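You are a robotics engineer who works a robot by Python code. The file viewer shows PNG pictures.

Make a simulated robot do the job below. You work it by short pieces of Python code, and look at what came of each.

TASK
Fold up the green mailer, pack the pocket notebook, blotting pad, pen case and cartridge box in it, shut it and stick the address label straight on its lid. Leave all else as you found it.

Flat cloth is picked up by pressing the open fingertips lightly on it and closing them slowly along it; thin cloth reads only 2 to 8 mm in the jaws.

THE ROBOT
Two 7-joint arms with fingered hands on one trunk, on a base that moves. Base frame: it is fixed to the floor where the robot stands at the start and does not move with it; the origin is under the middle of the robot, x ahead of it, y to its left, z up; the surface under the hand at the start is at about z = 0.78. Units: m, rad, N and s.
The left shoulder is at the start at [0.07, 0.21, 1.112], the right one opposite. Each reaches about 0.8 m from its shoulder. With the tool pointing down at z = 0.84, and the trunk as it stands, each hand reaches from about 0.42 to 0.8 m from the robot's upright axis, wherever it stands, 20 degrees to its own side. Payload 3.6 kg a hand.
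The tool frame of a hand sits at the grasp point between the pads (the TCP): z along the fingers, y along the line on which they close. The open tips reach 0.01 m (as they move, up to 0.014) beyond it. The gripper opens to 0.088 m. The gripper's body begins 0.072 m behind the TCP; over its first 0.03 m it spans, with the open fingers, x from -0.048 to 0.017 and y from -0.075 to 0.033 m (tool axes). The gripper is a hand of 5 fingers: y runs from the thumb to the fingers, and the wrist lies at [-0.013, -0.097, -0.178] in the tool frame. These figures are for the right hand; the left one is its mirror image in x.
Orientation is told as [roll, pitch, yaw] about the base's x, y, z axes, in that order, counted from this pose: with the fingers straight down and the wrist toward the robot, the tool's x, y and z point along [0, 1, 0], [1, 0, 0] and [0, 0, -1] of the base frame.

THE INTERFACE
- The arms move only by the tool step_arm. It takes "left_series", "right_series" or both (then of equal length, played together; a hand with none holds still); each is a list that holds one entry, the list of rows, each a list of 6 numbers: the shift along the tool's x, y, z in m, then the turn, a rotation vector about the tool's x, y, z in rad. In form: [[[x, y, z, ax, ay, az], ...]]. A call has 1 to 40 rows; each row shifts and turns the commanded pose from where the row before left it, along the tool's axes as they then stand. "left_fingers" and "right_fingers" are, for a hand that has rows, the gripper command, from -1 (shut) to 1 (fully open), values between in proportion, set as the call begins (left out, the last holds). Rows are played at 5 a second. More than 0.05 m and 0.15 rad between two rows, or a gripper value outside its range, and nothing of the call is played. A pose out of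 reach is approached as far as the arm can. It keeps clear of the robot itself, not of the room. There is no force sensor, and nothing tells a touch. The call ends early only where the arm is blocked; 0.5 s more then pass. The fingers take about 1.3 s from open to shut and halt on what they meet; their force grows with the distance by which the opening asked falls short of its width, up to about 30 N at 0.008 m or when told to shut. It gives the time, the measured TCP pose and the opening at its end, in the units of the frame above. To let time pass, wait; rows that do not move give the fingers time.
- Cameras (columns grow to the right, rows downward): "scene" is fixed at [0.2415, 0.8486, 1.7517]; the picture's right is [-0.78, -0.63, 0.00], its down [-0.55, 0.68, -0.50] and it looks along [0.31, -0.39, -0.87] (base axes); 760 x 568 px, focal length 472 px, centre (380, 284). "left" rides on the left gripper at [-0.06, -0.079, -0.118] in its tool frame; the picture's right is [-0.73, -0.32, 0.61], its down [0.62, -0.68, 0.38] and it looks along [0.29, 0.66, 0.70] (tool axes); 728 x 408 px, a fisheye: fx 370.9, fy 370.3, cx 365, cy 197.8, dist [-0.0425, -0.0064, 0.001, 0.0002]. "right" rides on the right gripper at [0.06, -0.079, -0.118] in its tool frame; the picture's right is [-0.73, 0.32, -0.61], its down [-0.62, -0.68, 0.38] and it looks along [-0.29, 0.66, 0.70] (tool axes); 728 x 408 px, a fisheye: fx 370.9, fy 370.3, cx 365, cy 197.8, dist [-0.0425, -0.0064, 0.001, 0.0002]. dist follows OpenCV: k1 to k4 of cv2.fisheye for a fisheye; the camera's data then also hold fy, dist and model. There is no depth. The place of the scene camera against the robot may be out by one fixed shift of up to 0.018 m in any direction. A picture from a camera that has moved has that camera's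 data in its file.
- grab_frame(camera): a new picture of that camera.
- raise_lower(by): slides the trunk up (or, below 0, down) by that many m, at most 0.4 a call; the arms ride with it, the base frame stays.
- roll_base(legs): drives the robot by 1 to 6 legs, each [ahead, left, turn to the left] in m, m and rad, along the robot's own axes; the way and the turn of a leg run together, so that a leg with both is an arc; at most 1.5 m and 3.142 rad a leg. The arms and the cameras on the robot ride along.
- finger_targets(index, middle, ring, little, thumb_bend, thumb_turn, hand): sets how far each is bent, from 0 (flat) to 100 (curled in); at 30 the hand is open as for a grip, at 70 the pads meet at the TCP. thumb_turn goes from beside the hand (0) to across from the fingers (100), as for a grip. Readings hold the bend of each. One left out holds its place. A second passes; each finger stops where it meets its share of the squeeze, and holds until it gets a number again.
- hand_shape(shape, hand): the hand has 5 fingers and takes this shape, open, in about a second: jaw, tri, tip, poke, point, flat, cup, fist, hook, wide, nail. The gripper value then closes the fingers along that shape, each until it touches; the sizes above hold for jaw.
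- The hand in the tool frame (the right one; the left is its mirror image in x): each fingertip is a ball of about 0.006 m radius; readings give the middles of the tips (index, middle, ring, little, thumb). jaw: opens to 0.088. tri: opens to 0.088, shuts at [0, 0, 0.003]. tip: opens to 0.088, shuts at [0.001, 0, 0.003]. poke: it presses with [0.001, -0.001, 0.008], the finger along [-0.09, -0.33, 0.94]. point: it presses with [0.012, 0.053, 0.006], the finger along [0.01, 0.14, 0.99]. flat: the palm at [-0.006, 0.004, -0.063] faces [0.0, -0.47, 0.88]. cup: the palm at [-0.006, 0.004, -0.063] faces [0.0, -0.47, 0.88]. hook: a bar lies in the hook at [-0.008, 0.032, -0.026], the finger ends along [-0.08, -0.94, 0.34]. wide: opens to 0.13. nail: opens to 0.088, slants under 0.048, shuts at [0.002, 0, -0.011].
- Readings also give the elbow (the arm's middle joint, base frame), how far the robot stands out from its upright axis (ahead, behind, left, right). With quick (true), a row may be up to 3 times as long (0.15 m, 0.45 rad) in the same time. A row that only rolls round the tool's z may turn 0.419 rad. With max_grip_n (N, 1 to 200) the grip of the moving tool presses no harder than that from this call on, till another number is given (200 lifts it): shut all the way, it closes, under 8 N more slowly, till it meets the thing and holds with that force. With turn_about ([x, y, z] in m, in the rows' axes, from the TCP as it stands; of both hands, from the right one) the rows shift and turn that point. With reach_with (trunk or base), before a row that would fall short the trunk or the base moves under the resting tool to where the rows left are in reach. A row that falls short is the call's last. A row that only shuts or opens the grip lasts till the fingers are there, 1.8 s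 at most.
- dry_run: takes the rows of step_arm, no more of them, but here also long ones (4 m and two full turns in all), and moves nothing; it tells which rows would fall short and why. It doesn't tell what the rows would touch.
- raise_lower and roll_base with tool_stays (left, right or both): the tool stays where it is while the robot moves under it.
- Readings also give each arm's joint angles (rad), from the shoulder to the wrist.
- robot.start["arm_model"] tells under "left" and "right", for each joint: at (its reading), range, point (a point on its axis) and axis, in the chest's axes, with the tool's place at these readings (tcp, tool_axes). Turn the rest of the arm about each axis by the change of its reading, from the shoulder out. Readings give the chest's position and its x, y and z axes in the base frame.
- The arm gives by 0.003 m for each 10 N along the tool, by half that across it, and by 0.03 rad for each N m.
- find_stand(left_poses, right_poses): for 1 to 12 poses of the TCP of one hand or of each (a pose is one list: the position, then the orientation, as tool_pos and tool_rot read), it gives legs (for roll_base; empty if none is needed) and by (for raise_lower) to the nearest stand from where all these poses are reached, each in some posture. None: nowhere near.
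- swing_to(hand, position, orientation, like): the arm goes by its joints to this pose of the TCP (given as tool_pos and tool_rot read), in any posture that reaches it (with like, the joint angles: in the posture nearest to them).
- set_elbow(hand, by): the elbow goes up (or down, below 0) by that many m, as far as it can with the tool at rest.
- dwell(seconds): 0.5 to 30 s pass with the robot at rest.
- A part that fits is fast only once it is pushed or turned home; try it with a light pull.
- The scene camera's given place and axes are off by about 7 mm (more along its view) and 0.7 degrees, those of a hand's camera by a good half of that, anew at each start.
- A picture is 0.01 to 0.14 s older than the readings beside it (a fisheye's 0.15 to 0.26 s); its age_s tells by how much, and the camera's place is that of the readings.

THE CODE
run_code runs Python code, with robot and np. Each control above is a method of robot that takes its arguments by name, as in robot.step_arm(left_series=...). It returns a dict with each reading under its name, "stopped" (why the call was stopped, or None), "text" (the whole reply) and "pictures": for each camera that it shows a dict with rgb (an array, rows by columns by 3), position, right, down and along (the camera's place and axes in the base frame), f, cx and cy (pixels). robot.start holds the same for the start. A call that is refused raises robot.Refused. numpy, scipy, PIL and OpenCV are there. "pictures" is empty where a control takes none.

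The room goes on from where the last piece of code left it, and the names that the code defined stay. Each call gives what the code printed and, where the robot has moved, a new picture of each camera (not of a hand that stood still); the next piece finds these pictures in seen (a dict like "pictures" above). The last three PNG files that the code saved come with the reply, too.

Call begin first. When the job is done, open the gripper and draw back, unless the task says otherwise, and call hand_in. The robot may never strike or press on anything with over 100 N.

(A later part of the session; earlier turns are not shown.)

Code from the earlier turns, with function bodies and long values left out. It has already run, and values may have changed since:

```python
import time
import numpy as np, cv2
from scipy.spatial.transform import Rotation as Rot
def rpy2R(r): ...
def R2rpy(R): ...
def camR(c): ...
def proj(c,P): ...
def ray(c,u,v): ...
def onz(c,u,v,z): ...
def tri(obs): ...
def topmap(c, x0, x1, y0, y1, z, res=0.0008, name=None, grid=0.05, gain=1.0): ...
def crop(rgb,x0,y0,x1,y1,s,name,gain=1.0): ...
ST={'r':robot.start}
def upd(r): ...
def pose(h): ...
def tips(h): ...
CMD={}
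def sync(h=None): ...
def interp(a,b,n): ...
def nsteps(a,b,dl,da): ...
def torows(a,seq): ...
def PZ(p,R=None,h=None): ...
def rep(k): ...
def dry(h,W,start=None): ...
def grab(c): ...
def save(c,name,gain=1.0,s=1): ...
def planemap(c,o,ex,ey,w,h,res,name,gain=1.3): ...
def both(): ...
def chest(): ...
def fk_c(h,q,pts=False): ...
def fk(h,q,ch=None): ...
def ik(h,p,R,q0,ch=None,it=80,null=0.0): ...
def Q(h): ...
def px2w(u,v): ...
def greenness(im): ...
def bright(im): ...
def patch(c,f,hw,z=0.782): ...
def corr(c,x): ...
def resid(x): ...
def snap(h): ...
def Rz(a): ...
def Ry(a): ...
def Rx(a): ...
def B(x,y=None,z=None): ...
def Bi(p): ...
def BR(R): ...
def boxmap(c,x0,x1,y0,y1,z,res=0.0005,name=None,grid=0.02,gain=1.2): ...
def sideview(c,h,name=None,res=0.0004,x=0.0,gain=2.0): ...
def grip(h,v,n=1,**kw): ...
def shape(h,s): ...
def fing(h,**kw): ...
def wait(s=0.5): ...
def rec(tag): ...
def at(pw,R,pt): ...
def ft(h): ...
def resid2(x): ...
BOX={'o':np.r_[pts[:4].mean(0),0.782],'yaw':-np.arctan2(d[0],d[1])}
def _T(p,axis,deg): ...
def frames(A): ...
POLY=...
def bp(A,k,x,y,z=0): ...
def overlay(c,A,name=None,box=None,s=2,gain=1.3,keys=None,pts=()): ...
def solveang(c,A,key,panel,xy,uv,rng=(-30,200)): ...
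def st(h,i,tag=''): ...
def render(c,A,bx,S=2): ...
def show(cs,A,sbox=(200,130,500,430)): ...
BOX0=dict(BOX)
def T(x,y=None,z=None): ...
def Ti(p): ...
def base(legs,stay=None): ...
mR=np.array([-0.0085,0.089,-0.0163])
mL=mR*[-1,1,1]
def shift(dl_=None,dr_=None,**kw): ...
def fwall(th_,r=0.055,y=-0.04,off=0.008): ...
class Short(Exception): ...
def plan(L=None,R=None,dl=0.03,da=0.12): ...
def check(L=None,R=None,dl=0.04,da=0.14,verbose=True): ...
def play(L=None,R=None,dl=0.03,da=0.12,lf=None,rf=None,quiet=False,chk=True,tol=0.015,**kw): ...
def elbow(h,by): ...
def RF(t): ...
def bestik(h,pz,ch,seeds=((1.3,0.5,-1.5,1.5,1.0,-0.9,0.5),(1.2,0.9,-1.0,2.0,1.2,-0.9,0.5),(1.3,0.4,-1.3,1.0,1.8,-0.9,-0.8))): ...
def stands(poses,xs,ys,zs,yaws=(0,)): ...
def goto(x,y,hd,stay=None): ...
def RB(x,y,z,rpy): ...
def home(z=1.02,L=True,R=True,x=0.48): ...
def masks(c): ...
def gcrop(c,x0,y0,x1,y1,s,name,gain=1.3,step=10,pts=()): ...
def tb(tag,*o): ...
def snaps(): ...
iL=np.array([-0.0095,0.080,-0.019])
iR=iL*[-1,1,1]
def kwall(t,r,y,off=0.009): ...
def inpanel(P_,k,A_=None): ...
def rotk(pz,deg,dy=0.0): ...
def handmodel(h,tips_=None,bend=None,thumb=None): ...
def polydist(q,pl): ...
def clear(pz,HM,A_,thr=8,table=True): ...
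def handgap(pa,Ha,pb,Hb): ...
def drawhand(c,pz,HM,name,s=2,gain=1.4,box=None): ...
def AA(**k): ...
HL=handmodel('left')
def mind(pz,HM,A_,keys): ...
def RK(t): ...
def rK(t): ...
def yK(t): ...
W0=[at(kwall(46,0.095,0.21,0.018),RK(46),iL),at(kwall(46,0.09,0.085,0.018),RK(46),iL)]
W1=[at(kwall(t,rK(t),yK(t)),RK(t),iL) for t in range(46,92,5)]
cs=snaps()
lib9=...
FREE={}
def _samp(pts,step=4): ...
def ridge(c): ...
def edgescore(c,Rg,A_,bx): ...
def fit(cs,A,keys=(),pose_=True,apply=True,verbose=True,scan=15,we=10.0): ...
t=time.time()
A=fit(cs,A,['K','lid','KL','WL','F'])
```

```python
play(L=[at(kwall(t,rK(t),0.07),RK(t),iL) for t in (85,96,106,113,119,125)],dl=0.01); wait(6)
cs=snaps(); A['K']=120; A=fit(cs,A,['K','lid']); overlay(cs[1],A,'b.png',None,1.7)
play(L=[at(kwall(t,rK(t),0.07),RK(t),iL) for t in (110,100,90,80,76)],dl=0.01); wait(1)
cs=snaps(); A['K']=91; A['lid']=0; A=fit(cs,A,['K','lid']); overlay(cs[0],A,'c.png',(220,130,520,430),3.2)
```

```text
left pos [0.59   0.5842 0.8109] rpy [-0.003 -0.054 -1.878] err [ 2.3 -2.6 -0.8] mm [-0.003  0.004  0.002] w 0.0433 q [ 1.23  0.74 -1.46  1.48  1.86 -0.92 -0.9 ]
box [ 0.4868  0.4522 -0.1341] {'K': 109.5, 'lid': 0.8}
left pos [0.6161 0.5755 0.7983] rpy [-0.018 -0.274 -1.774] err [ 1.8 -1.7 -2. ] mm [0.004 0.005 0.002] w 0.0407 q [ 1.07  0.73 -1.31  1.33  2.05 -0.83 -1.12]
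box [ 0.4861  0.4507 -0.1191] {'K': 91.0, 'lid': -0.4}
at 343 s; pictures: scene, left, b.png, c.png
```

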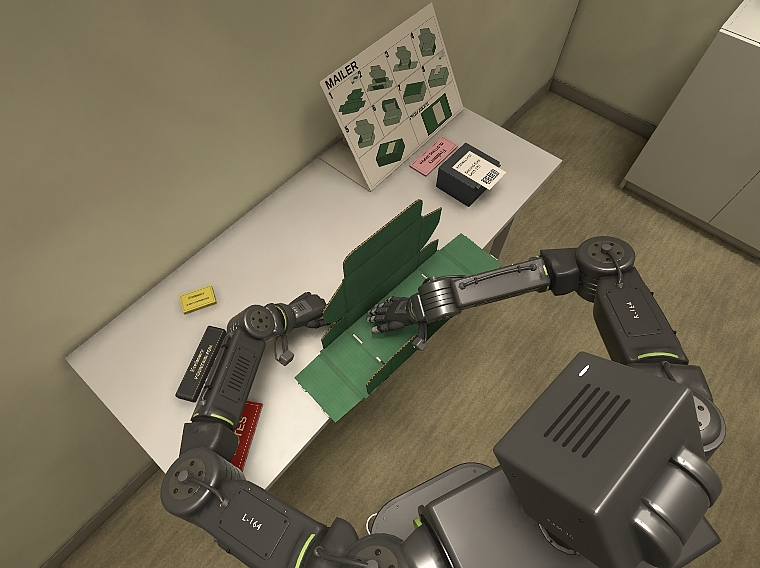

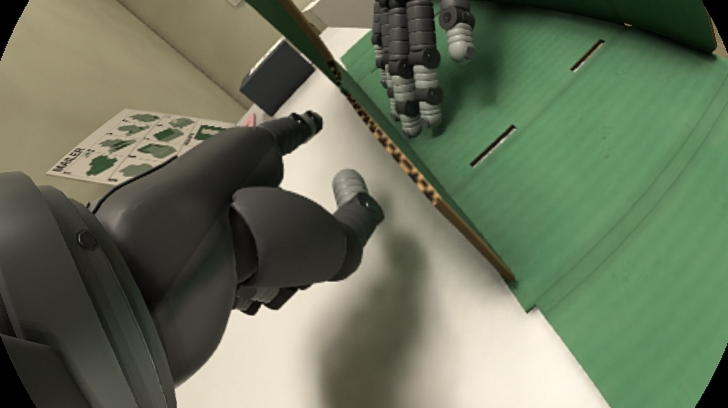

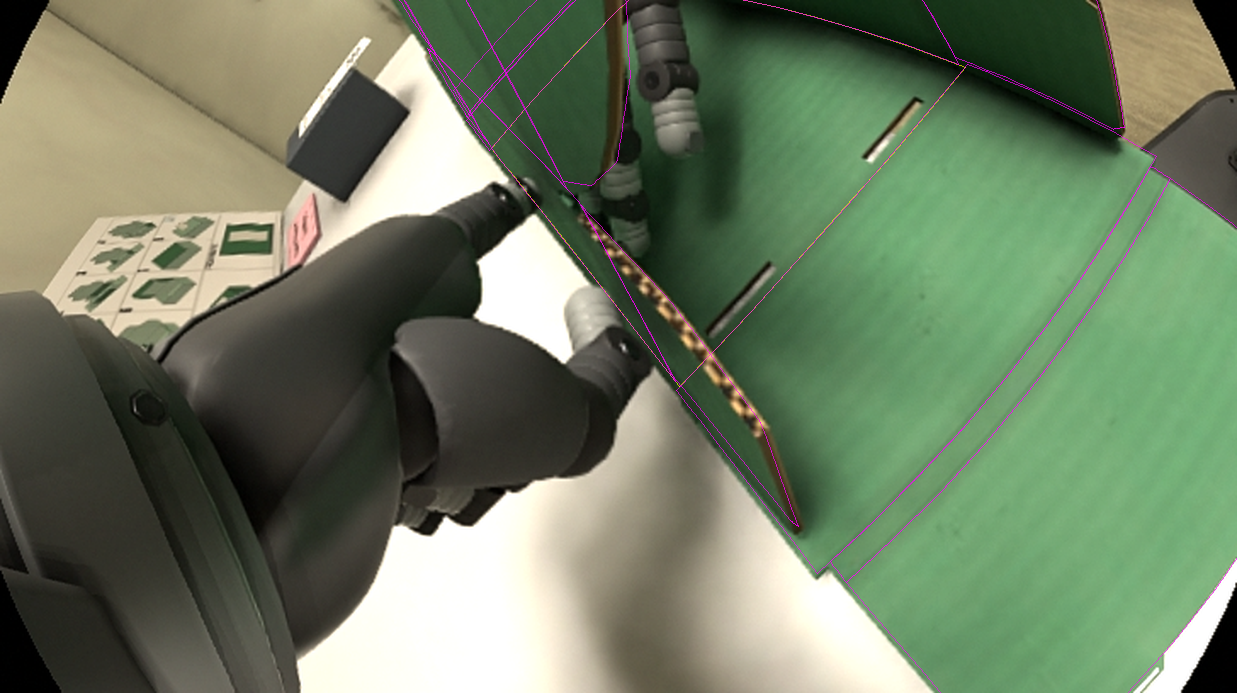

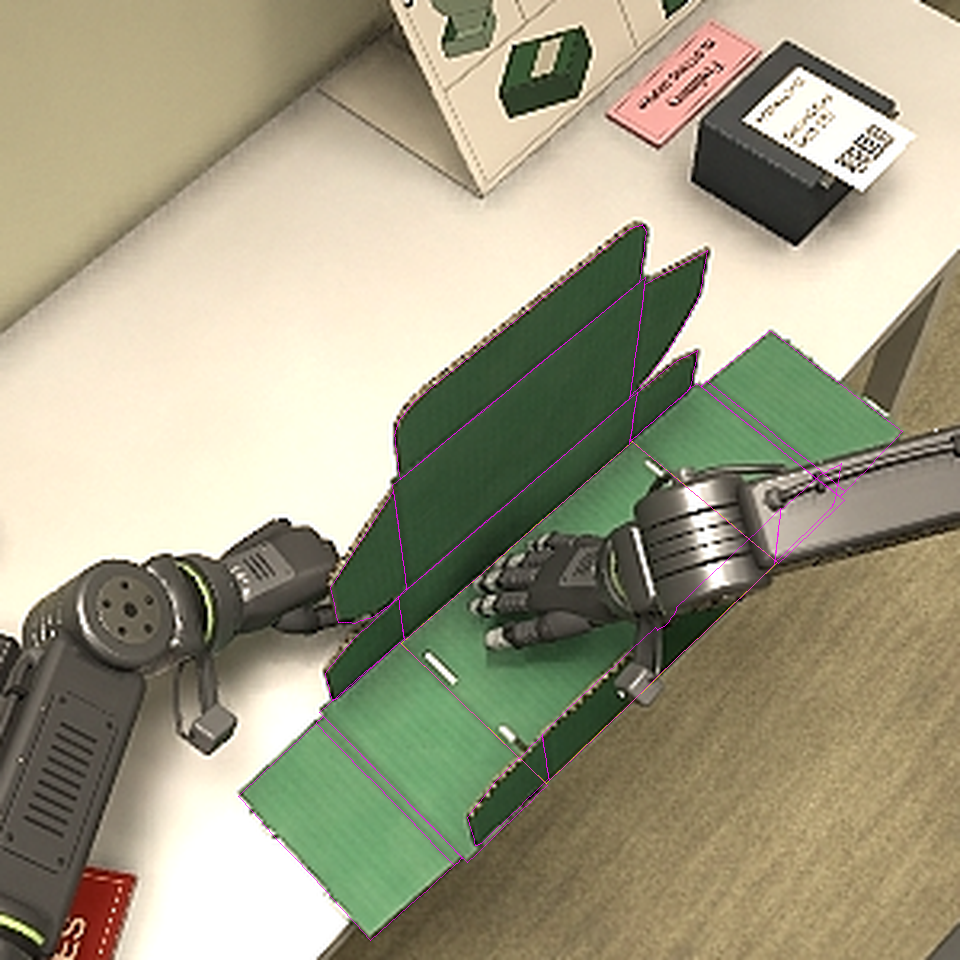

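```python
play(L=[at(kwall(76,0.07,0.22),RK(76),iL)],dl=0.02,quiet=True)
shift([-0.03,0.05,0.12],None,quiet=True)
shift(None,[-0.012,0,0.03],quiet=True,dl=0.01); shift(None,[-0.05,0,0.10],quiet=True)
cs=snaps(); A=fit(cs,A,['K','F']); print(Ti(BOX['o']))
BOXs=dict(BOX); BOX['o']=T(-0.124,-0.005,0); BOX['yaw']=BOX0['yaw']
poses=[('left',at(B(0.082,0.165,0.048),BR(rpy2R([0,-0.22,-1.57])),iL)),('left',at(B(-0.082,0.165,0.048),BR(rpy2R([0,-0.22,-1.3])),iL)),('left',(B(-0.012,0.11,0.03),BR(rpy2R([0,0,-1.57])))),('left',(B(-0.012,0.16,0.14),BR(rpy2R([0,0,-1.57])))),
 ('right',(B(0.0,-0.03,0.006),BR(rpy2R([0,0,1.3])))),('left',at(B(-0.06,0.17,-0.012),BR(rpy2R([0,-0.3,-0.5])),mL))]
stands(poses,(-0.1,-0.05,0.0,0.05),(0.46,),(1.11,1.18),(-0.037,)); BOX.update(BOXs)
```

```text
box [ 0.4842  0.4507 -0.1227] {'K': 90.6, 'F': 95.2}
[-0.1471 -0.0153  0.    ]
(0.10131745514095547, 0.05, 0.46, 1.11, -0.037, array([0.1 , 0.49, 0.46, 0.26, 0.6 , 0.18]))
(0.08439628803316879, 0.05, 0.46, 1.18, -0.037, array([0.08, 0.63, 0.55, 0.37, 0.7 , 0.42]))
(0.0012487170479054122, 0.0, 0.46, 1.11, -0.037, array([0.  , 0.66, 0.39, 0.21, 0.58, 0.29]))
(np.float64(-0.2982504256439606), 0.0, 0.46, 1.18, -0.037, array([-0.3 ,  0.69,  0.46,  0.3 ,  0.68,  0.52]))
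(np.float64(-0.8447001228735496), -0.05, 0.46, 1.18, -0.037, array([-0.84,  0.58,  0.37,  0.23,  0.61,  0.64]))
(np.float64(-1.000868256699413), -0.05, 0.46, 1.11, -0.037, array([-1.  ,  0.55,  0.31,  0.16,  0.53,  0.42]))
(np.float64(-1.1669976625536271), -0.1, 0.46, 1.18, -0.037, array([-1.17,  0.44,  0.25,  0.14,  0.52,  0.78]))
(np.float64(-1.1977652977621545), -0.1, 0.46, 1.11, -0.037, array([-1.2 ,  0.43,  0.22,  0.1 ,  0.46,  0.57]))
at 350 s; pictures: scene, right, left
```

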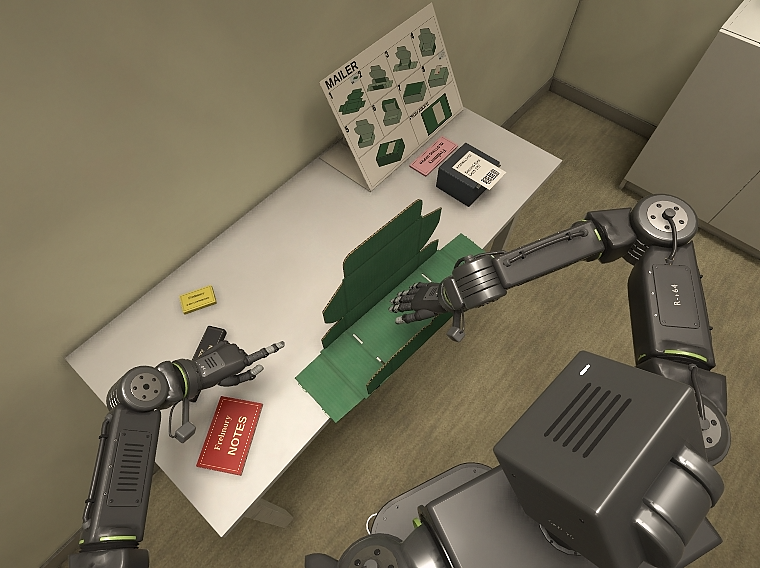

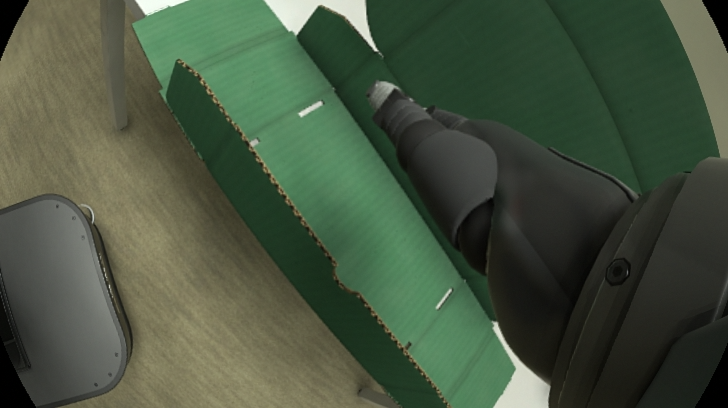

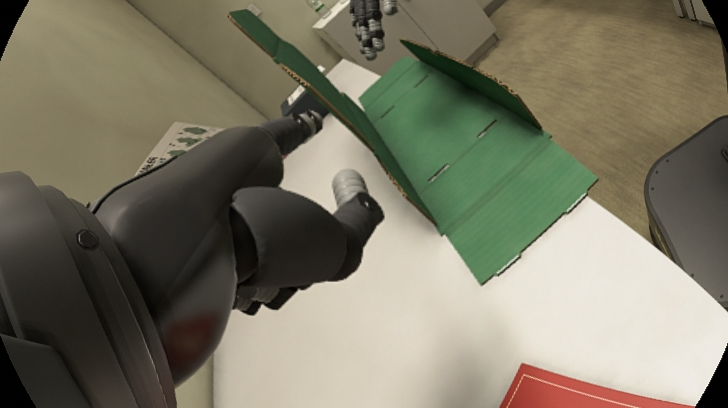

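```python
HR=handmodel('right')
Rp=BR(rpy2R([0,0.25,0.2]))
W=[at(B(0.05,-0.05,0.10),Rp,mR),at(B(0.055,-0.05,0.014),Rp,mR)]
print([clear(w,HR,A) for w in W])
play(R=W,dl=0.02)
play(R=[at(B(0.0635+0.024,-0.05,0.014),Rp,mR)],dl=0.005)
shift(None,[-0.008,0,0.0],quiet=True); shift(None,[-0.01,0,0.09],quiet=True)
BOX['o']=B(0.02,0,0); cs=snaps(); A=fit(cs,A,['K','F']); print(Ti(BOX['o']),BOX['yaw']-BOX0['yaw']); overlay(cs[0],A,'c.png',(220,130,520,430),3.2)
```

```text
[[], []]
right pos [0.4424 0.3944 0.8041] rpy [0.002 0.254 0.08 ] err [ 0.4 -1.4  1.9] mm [0.002 0.004 0.002] w 0.0001 q [ 1.47  0.76 -1.81  1.87  1.14 -0.99  0.72]
right pos [0.474  0.3918 0.8018] rpy [0.002 0.252 0.08 ] err [-0.3 -0.  -0.4] mm [0.002 0.002 0.002] w 0.0001 q [ 1.46  0.68 -1.78  1.73  1.2  -0.98  0.65]
box [ 0.5052  0.4449 -0.0477] {'K': 89.9, 'F': 94.8}
[-0.126  -0.0203  0.    ] -0.010500000000000016
at 358 s; pictures: scene, right, c.png
```

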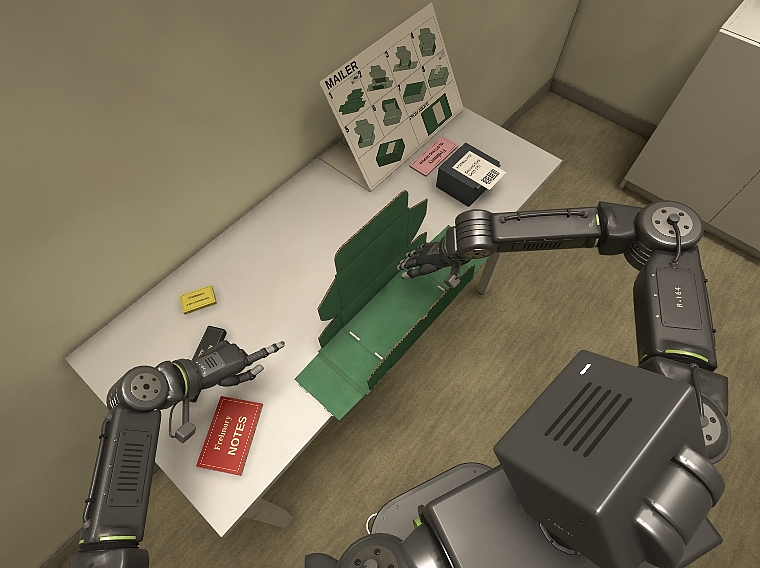

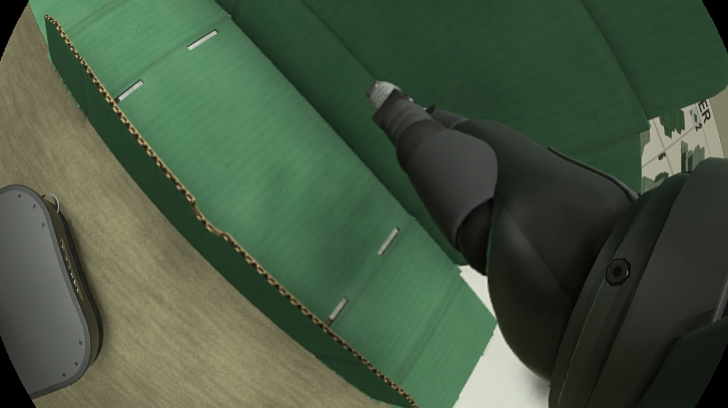

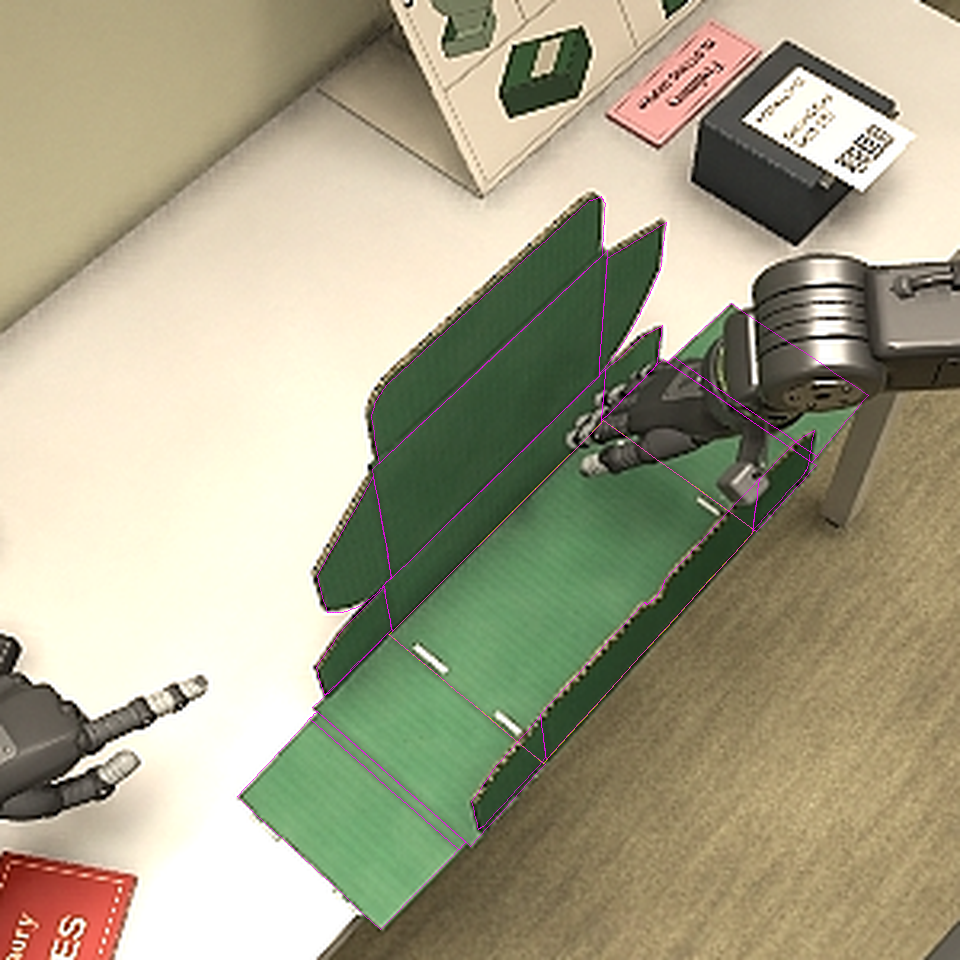

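```python
shift(None,[-0.03,0,0.03],quiet=True)
shape('right','jaw'); grip('right',1.0); wait(0.5); HR=handmodel('right'); print(ft('right'))
Rpin=BR(rpy2R([0,0,1.0]))
W=[(B(-0.005,-0.03,0.13),Rpin),(B(-0.005,-0.03,0.012),Rpin)]
print([clear(w,HR,A,12) for w in W]); check(R=W)
```

```text
[[ 0.0055  0.0477  0.0034]
 [-0.0099  0.0501  0.003 ]
 [-0.0229  0.0506  0.0003]
 [-0.0367  0.048  -0.016 ]
 [ 0.0006 -0.0498  0.0009]]
[[], ['floor:index 3', 'table:index 5']]
check 10 ok
at 361 s; pictures: scene, right
```

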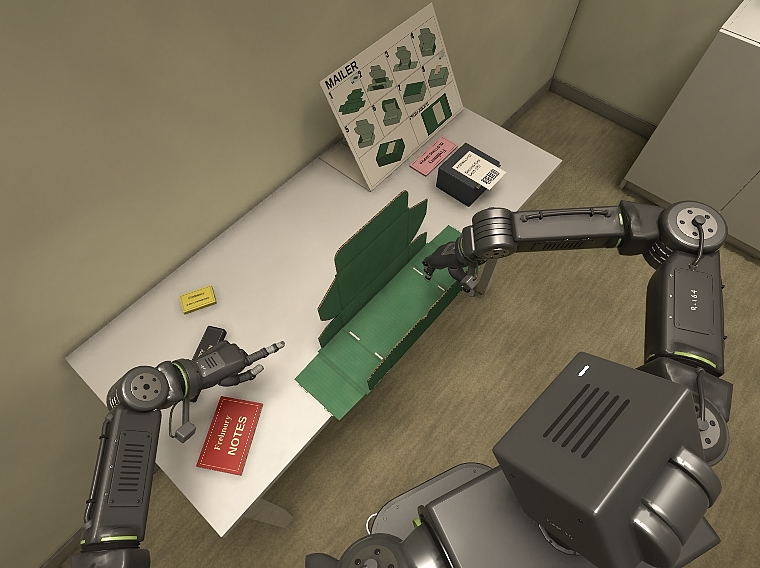

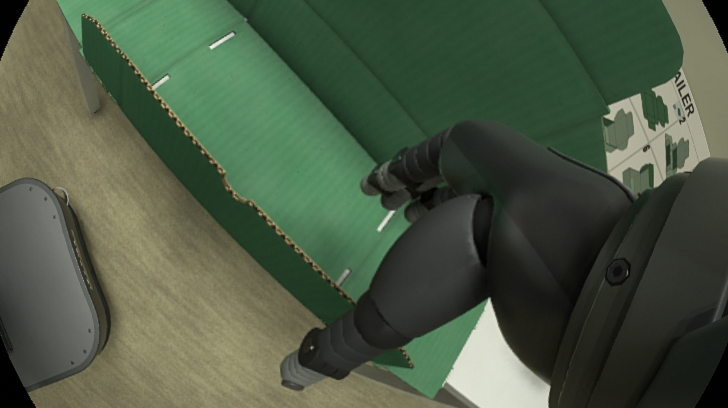

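```python
Rpin=BR(rpy2R([0,-0.02,1.0]))
play(R=[(B(0.0,-0.03,0.13),Rpin),(B(0.0,-0.03,0.015),Rpin)],dl=0.02)
play(R=[(B(0.0,-0.03,0.003),Rpin)],dl=0.005); print(np.round(Bi(tips('right'))*1000))
HL=handmodel('left')
def earpose(key,phi,h,r=0.048,z=0.047,off=0.0085,pitch=-0.2,yaw=1.5,A_=None):
    s=1 if key[1]=='L' else -1; sx=-1 if key[0]=='F' else 1
    a=dict(A_ or A); a[key]=phi
    p=bp(a,key,sx*(71.3+z*1000),s*(114.6+r*1000),-off*1000)
    return at(B(p),BR(rpy2R([0,pitch,-s*yaw])),iL if h=='left' else iR)
for key,yw in (('KL',lambda p:np.interp(p,[0,60],[1.62,1.5])),('FL',lambda p:1.3)):
    for phi in (-15,0,20,45,70,90,112):
        pz=earpose(key,phi,'left',yaw=yw(phi)); print(key,phi,clear(pz,HL,AA(**{key:max(phi,0)})),handgap(pz,HL,pose('right'),HR))
```

```text
right pos [0.5054 0.4156 0.7959] rpy [ 0.003 -0.021  0.95 ] err [ 1.6  0.7 -1.1] mm [ 0.003  0.002 -0.002] w 0.0868 q [ 1.27  0.64 -1.56  1.46  1.8  -0.84 -0.78]
right pos [0.5048 0.4136 0.7907] rpy [-0.003 -0.026  0.947] err [ 1.  -1.3  5.7] mm [ 0.003 -0.006 -0.005] w 0.0868 q [ 1.25  0.64 -1.55  1.45  1.8  -0.83 -0.8 ]
[[ 23.  12.   7.]
 [ 37.   6.   7.]
 [ 48.  -1.  10.]
 [ 58. -11.  26.]
 [-25. -73.   7.]]
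KL -15 [] index-index 155
KL 0 ['KL:index 0'] index-index 153
KL 20 ['KL:index 0'] index-index 148
KL 45 ['KL:index 0'] index-index 136
KL 70 ['KL:index 0'] index-indexP 119
KL 90 ['KL:index 1'] index-indexP 103
KL 112 ['KL:index 1'] index-indexP 84
FL -15 [] index-indexP 172
FL 0 ['FL:index 1'] index-indexP 169
FL 20 ['FL:index 1'] index-indexP 160
FL 45 ['FL:index 1'] index-indexP 145
FL 70 ['FL:index 1'] index-indexP 125
FL 90 ['FL:index 0'] index-indexP 108
FL 112 ['FL:index 0'] index-indexP 91
at 365 s; pictures: scene, right
```

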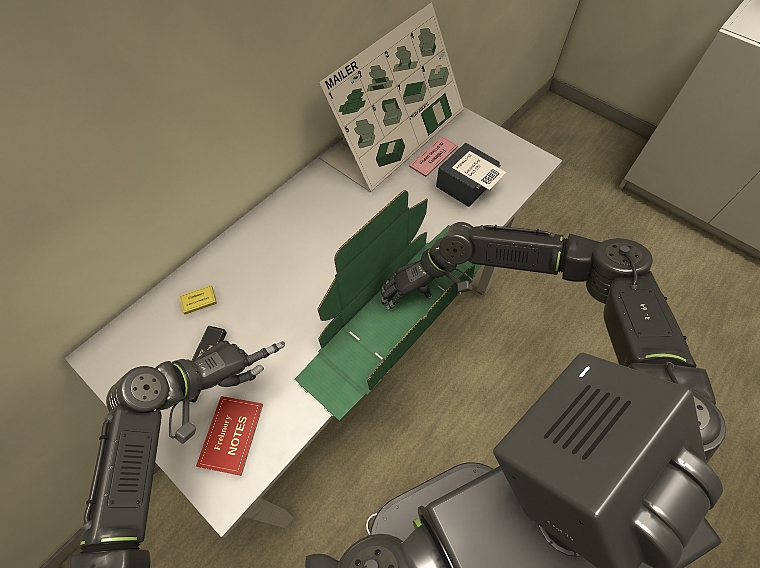

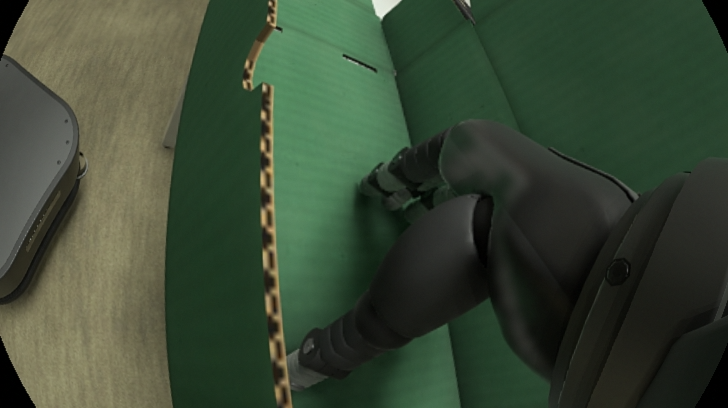

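```python
ywK=lambda p:np.interp(p,[0,60],[1.62,1.5])
p=earpose('KL',-15,'left',yaw=1.62)
play(L=[(p[0]+[0,0.06,0.04],p[1]),p],dl=0.025)
play(L=[earpose('KL',f,'left',yaw=ywK(f)) for f in list(range(0,111,10))+[113]],dl=0.01); wait(8)
cs=snaps(); A['KL']=112; A=fit(cs,A,['KL','K']); overlay(cs[1],A,'a.png',None,1.7)
play(L=[earpose('KL',f,'left',yaw=ywK(f)) for f in (100,85,70,60)],dl=0.012)
cs=snaps(); A['KL']=88; A=fit(cs,A,['KL','K']); overlay(cs[1],A,'b.png',None,1.7); overlay(cs[2],A,'c.png',None,1.7)
```

```text
left pos [0.6236 0.669  0.7954] rpy [-0.004 -0.203 -1.667] err [ 2.2 -3.4  1. ] mm [-0.003  0.004 -0.   ] w 0.0407 q [ 0.99  0.98 -1.25  1.52  1.98 -0.81 -1.05]
left pos [0.5453 0.6239 0.7962] rpy [-0.005 -0.221 -1.534] err [3.5 1.8 1.6] mm [-0.021  0.004  0.013] w 0.0381 q [ 1.02  1.02 -1.41  1.89  1.49 -0.53 -0.37]
box [0.5029 0.4141 0.3198] {'KL': 95.5, 'K': 92.9}
left pos [0.468  0.6336 0.7918] rpy [-0.002 -0.199 -1.168] err [ 0.5 -1.6 -0.8] mm [0.    0.002 0.012] w 0.0455 q [ 0.71  1.04 -1.25  2.3   0.45 -0.8   0.72]
box [0.5082 0.4047 0.5898] {'KL': 86.5, 'K': 91.8}
at 385 s; pictures: scene, right, left, a.png, b.png, c.png
```

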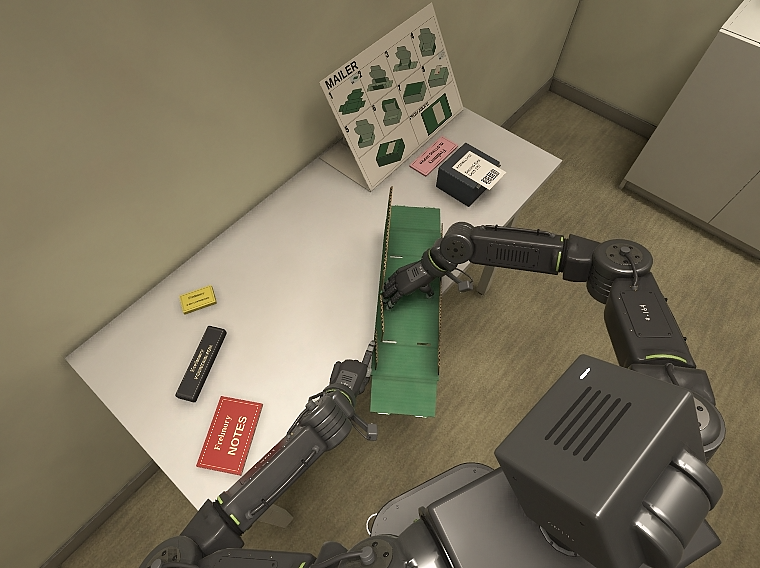

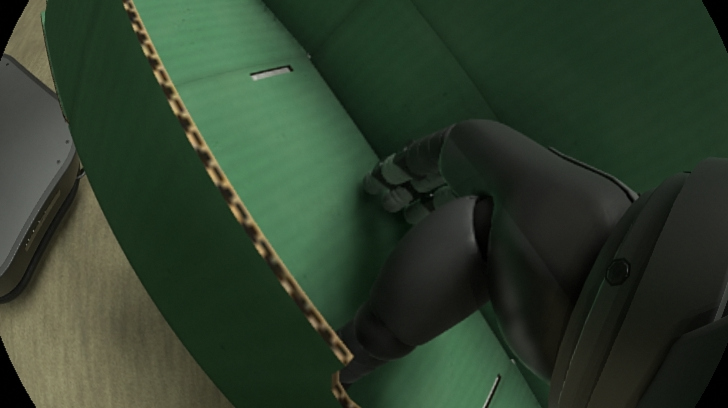

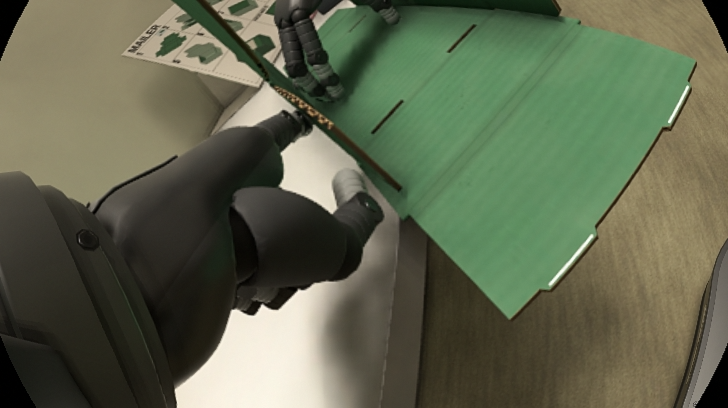

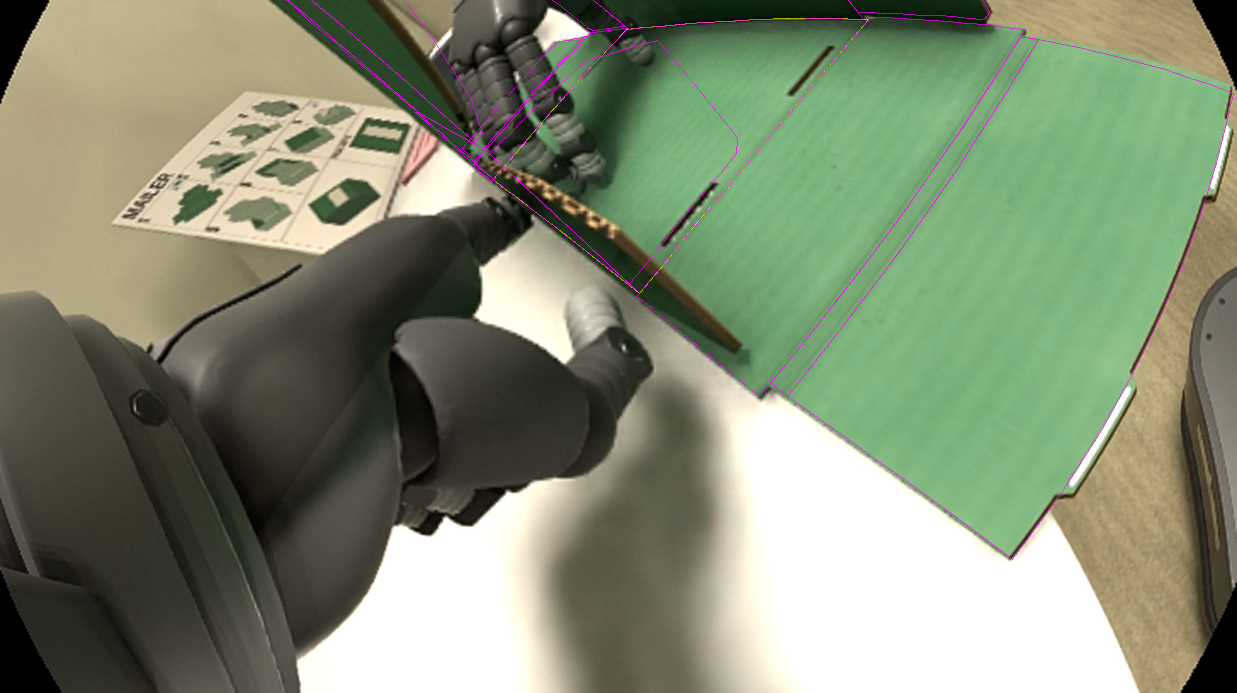

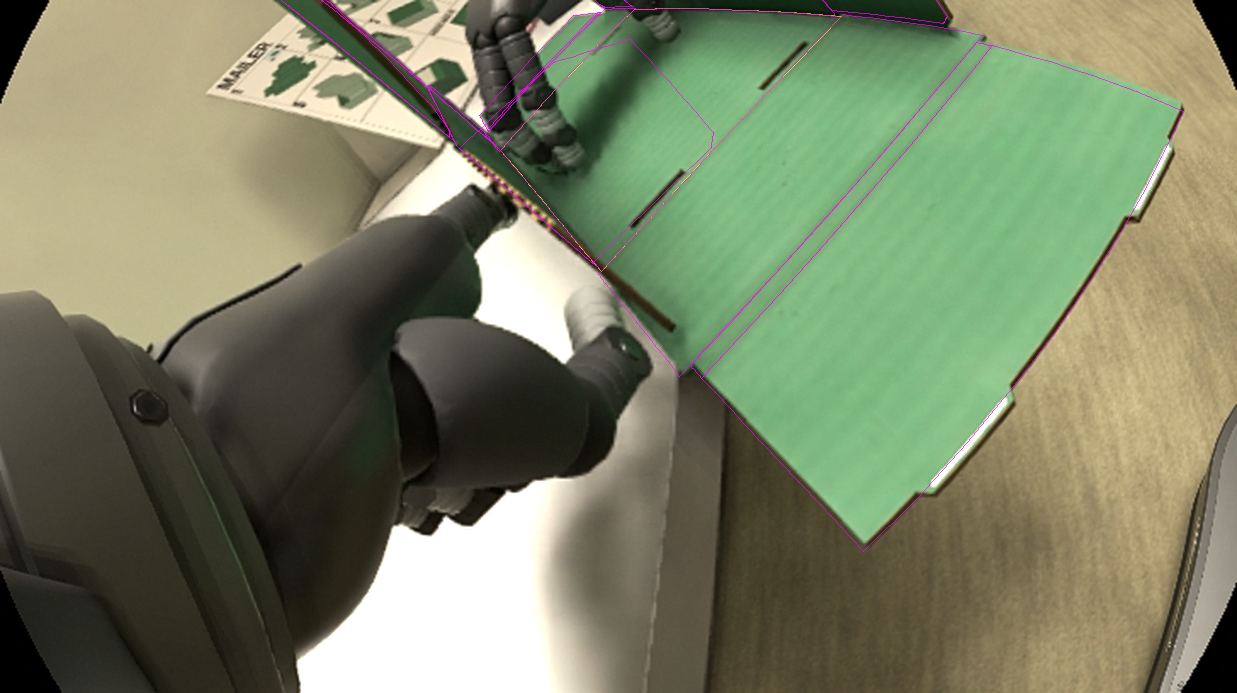

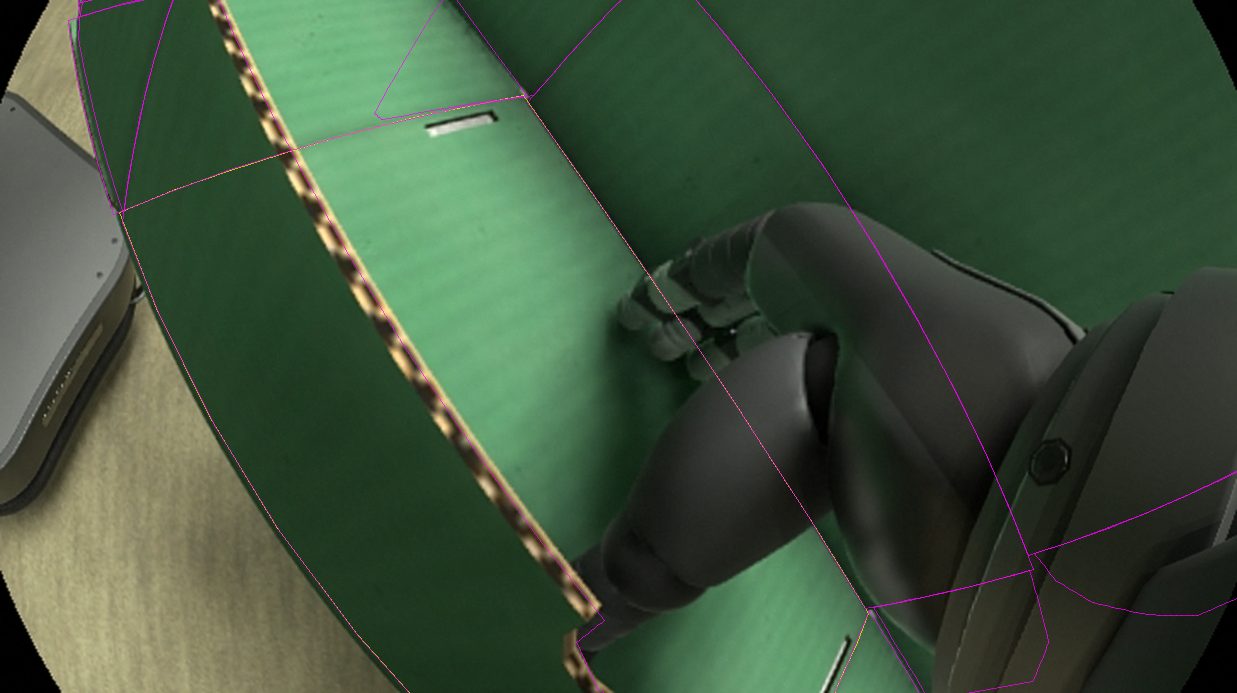

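```python
A['KL']=12; A=fit(cs,A,['KL','K','F']); print(Ti(BOX['o']),BOX['yaw']-BOX0['yaw'])
wait(0.5); rep('right'); rep('left'); print(ft('right')); print(np.round(Bi(tips('right'))*1000)); print(np.round(Ti(tips('right'))*1000)); print(np.round(Bi(tips('left'))*1000))
print(clear(pose('right'),handmodel('right'),A,5),clear(pose('left'),handmodel('left'),A,10))
print(ST['r']['text'])
overlay(cs[0],A,'c.png',(280,150,540,440),3.4)
```

```text
box [0.5078 0.4047 0.5898] {'KL': 5.6, 'K': 91.8, 'F': 95.2}
[-0.1218 -0.0603  0.    ] 0.6269999999999999
right pos [0.5047 0.413  0.7908] rpy [-0.004 -0.029  0.949] err [ 0.9 -1.9  5.8] mm [ 0.005 -0.008 -0.003] w 0.0758 q [ 1.25  0.64 -1.55  1.46  1.8  -0.84 -0.79]
left pos [0.4692 0.6331 0.792 ] rpy [ 0.003 -0.198 -1.176] err [ 1.7 -2.1 -0.6] mm [ 0.003 -0.002  0.005] w 0.0403 q [ 0.71  1.04 -1.26  2.3   0.46 -0.79  0.71]
[[ 0.0053  0.0491  0.0017]
 [-0.0094  0.0507  0.0022]
 [-0.0237  0.0506 -0.0002]
 [-0.0365  0.0484 -0.0163]
 [ 0.002  -0.0483  0.001 ]]
[[ 46.  31.   9.]
 [ 53.  18.   8.]
 [ 58.   4.  11.]
 [ 60.  -9.  27.]
 [-44.  -6.   6.]]
[[-103.   -8.    9.]
 [ -89.  -15.    8.]
 [ -78.  -23.   11.]
 [ -68.  -32.   27.]
 [-154.  -91.    6.]]
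[[ 70. 138.  47.]
 [106. 225.  56.]
 [119. 226.  60.]
 [129. 223.  62.]
 [ 76. 193.  36.]]
['floor:thumb -0', 'K:little 5', 'table:thumb 2'] ['KL:index -6']
time_s: 387.8
left_tool_pos: [0.4692, 0.6331, 0.792]
left_tool_rot: [0.003, -0.198, -1.176]
left_grip_width: 0.0403
left_shape: fingers
left_bend: [0.0, 99.0, 100.0, 99.0, 99.0, 87.0]
left_fingertips: [[-0.0105, 0.0821, -0.0209], [0.008, -0.0058, -0.0476], [0.0208, -0.0089, -0.0528], [0.0316, -0.0076, -0.0549], [-0.0149, 0.0261, -0.0218]]
left_joint angles: [0.71, 1.042, -1.258, 2.295, 0.456, -0.794, 0.71]
left_elbow: [0.4324, 1.0489, 0.9791]
right_tool_pos: [0.5047, 0.413, 0.7908]
right_tool_rot: [-0.004, -0.029, 0.949]
right_grip_width: 0.0758
right_shape: jaw
right_bend: [32.0, 30.0, 30.0, 30.0, 38.0, 97.0]
right_fingertips: [[0.0053, 0.0491, 0.0017], [-0.0094, 0.0507, 0.0022], [-0.0237, 0.0506, -0.0002], [-0.0365, 0.0484, -0.0163], [0.002, -0.0483, 0.001]]
right_joint angles: [1.253, 0.642, -1.552, 1.456, 1.803, -0.836, -0.794]
right_elbow: [0.1777, 0.2464, 1.0328]
trunk travel left (down, up): [-0.648, 0.292]
robot x, y, heading: [0.0553, 0.7176, -0.46]
stands out: [0.592, 0.267, 0.529, 0.437]
chest position: [0.056, 0.719, 1.1126]
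chest axes: [[0.8978, -0.4403, -0.0011], [0.4403, 0.8978, -0.0004], [0.0012, -0.0002, 1.0]]
at 388 s; pictures: scene, c.png
```

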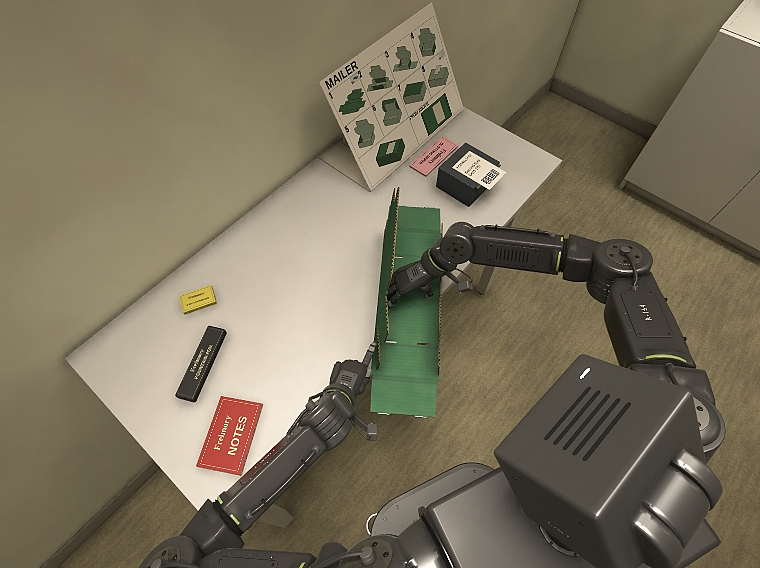

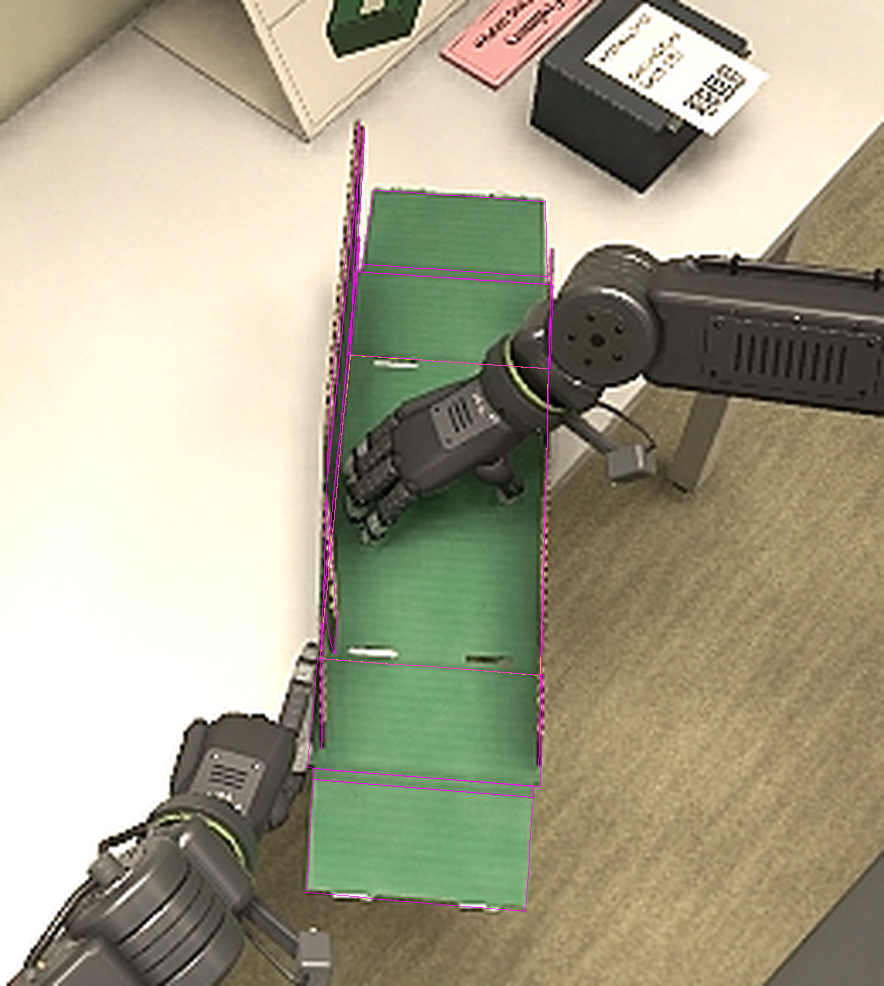

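```python
bx=lambda v:Rz(BOX['yaw'])@np.array(v,float)
shift(bx([0.012,0,0]),None,quiet=True); shift(bx([0.005,0.09,0.03]),None,quiet=True)
cs=snaps(); A['KL']=5; A=fit(cs,A,['KL','K','F'])
# right: stand on the fingers only
Rq=CMD['right'][1]@Rot.from_rotvec([0,0,0]).as_matrix(); pm=np.array([-0.002,0.05,0.0025]); pv=pose('right')[0]+pose('right')[1]@pm
Rq=Rz(0.95)@rpy2R([0,0.07,0]); pv[2]=0.782+0.0045
play(R=at(pv,Rq,pm),dl=0.004,da=0.03); print(np.round(Bi(tips('right'))*1000))
HL=handmodel('left'); HR=handmodel('right')
BOXs=dict(BOX); 
def boxabout(pv,d):
    BOX['o']=np.r_[pv[:2]+(Rz(d)@(BOXs['o']-pv))[:2],0.782]; BOX['yaw']=BOXs['yaw']+d
W=[]
for d in np.linspace(0,-0.62,9):
    boxabout(pv,d); pz=at(B(0.063,0.105,0.016),BR(rpy2R([0,0.12,-1.1])),iL); W.append(pz); print(round(d,2),clear(pz,HL,A),clear(CMD['right'],HR,A),handgap(pz,HL,CMD['right'],HR),Ti(BOX['o']))
BOX.update(BOXs)
W0=[at(B(0.0,0.24,0.10),BR(rpy2R([0,0.12,-1.1])),iL),at(B(0.03,0.14,0.04),BR(rpy2R([0,0.12,-1.1])),iL),at(B(0.05,0.105,0.016),BR(rpy2R([0,0.12,-1.1])),iL)]
print([clear(w,HL,A) for w in W0]); check(L=W0+W)
```

```text
Traceback (most recent call last):
  File "code66", line 3, in <module>
    shift(bx([0.012,0,0]),None,quiet=True); shift(bx([0.005,0.09,0.03]),None,quiet=True)
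                                            ~~~~~^^^^^^^^^^^^^^^^^^^^^^^^^^^^^^^^^^^^^^^
  File "code26", line 6, in shift
    return play(**a,**kw)
Short: dry run: {'left hand would fall short': 'row 4 (row 4: joint 4 at its end (1 is at the shoulder); short by 0.013 m and 0.0 rad; the last pose is in reach with the trunk moved by 0.05 m; with reach_with the robot looks for a place from which the rows are in reach)'}
at 391 s; pictures: scene, left
```

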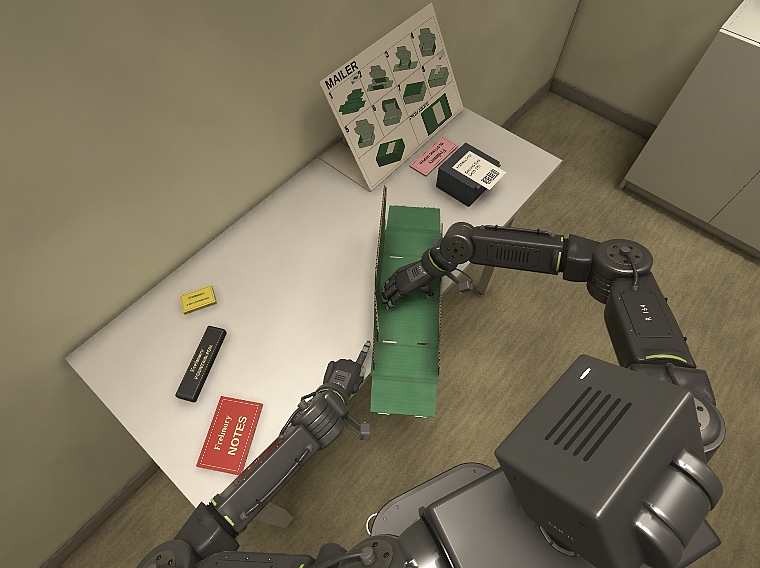

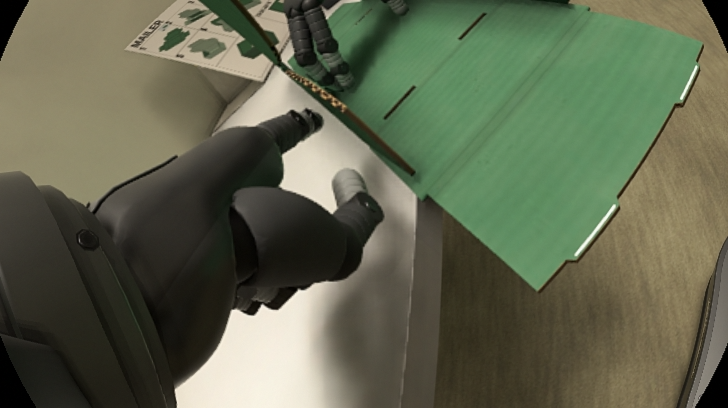

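```python
cR=CMD['right']
base([[-0.09,0,0]],'right'); rep('right'); rep('left')
cs=snaps(); A['KL']=5; A=fit(cs,A,['KL','K','F'])
pm=np.array([-0.002,0.05,0.0025]); pv=pose('right')[0]+pose('right')[1]@pm; print(pv)
HL=handmodel('left'); HR=handmodel('right')
BOXs=dict(BOX)
def boxabout(pv,d):
    BOX['o']=np.r_[pv[:2]+(Rz(d)@(BOXs['o']-pv))[:2],0.782]; BOX['yaw']=BOXs['yaw']+d
W=[]
for d in np.linspace(0,-0.62,9):
    boxabout(pv,d); pz=at(B(0.063,0.105,0.016),BR(rpy2R([0,0.12,-1.1])),iL); W.append(pz); print(round(d,2),clear(pz,HL,A),clear(CMD['right'],HR,A),handgap(pz,HL,CMD['right'],HR),Ti(BOX['o']))
BOX.update(BOXs)
W0=[at(B(0.06,0.22,0.09),BR(rpy2R([0,0.0,-1.4])),iL),at(B(0.02,0.2,0.07),BR(rpy2R([0,0.12,-1.2])),iL),at(B(0.03,0.14,0.04),BR(rpy2R([0,0.12,-1.1])),iL),at(B(0.05,0.105,0.016),BR(rpy2R([0,0.12,-1.1])),iL)]
print(Bi(tips('left')[0]),[clear(w,HL,A) for w in W0]); check(L=W0+W)
```

```text
[-0.0278, 0.7604, -0.454]
right pos [0.5038 0.4135 0.7907] rpy [-0.002 -0.028  0.947] err [0. 0. 0.] mm [0. 0. 0.] w 0.075 q [ 1.26  0.34 -1.44  0.82  1.96 -1.03 -1.15]
left pos [0.3982 0.6796 0.7919] rpy [ 0.003 -0.2   -1.18 ] err [0. 0. 0.] mm [0. 0. 0.] w 0.04 q [ 0.72  1.07 -1.26  2.27  0.49 -0.75  0.68]
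box [0.503  0.4085 0.5898] {'KL': 3.9, 'K': 91.4, 'F': 95.5}
[0.5351 0.4521 0.7906]
0.0 ['K:index 2', 'KL:palm -8'] ['floor:thumb -0', 'K:little 4', 'table:thumb 2'] index-index 69 [-0.1268 -0.0568  0.    ]
-0.08 ['K:index 2', 'KL:palm -8'] ['floor:thumb -0', 'K:little 1', 'table:thumb 2'] index-index 69 [-0.1302 -0.0543  0.    ]
-0.16 ['K:index 2', 'KL:palm -8'] ['floor:thumb -0', 'K:little -1', 'table:thumb 2'] index-index 70 [-0.1334 -0.0515  0.    ]
-0.23 ['K:index 2', 'KL:palm -8'] ['floor:thumb -0', 'K:little -4', 'table:thumb 2'] index-index 70 [-0.1363 -0.0485  0.    ]
-0.31 ['K:index 2', 'KL:palm -8'] ['floor:thumb -0', 'K:little -6', 'table:thumb 2'] index-index 71 [-0.139  -0.0453  0.    ]
-0.39 ['K:index 2', 'KL:palm -8'] ['floor:thumb -0', 'K:little -6', 'lid:palm 6', 'table:thumb 2'] index-index 71 [-0.1415 -0.0419  0.    ]
-0.46 ['K:index 2', 'KL:palm -8'] ['floor:thumb -0', 'K:little -7', 'lid:palm 3', 'table:thumb 2'] index-index 72 [-0.1437 -0.0383  0.    ]
-0.54 ['K:index 2', 'KL:palm -8'] ['floor:thumb -0', 'K:little -8', 'lid:palm -0', 'table:thumb 2'] index-index 72 [-0.1456 -0.0346  0.    ]
-0.62 ['K:index 2', 'KL:palm -8'] ['floor:thumb -0', 'K:little -8', 'lid:palm -4', 'table:thumb 2'] index-index 73 [-0.1472 -0.0307  0.    ]
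[0.0395 0.212  0.0448] [[], [], [], ['KL:littleP -8']]
check 18 ok
at 398 s; pictures: scene, right, left
```

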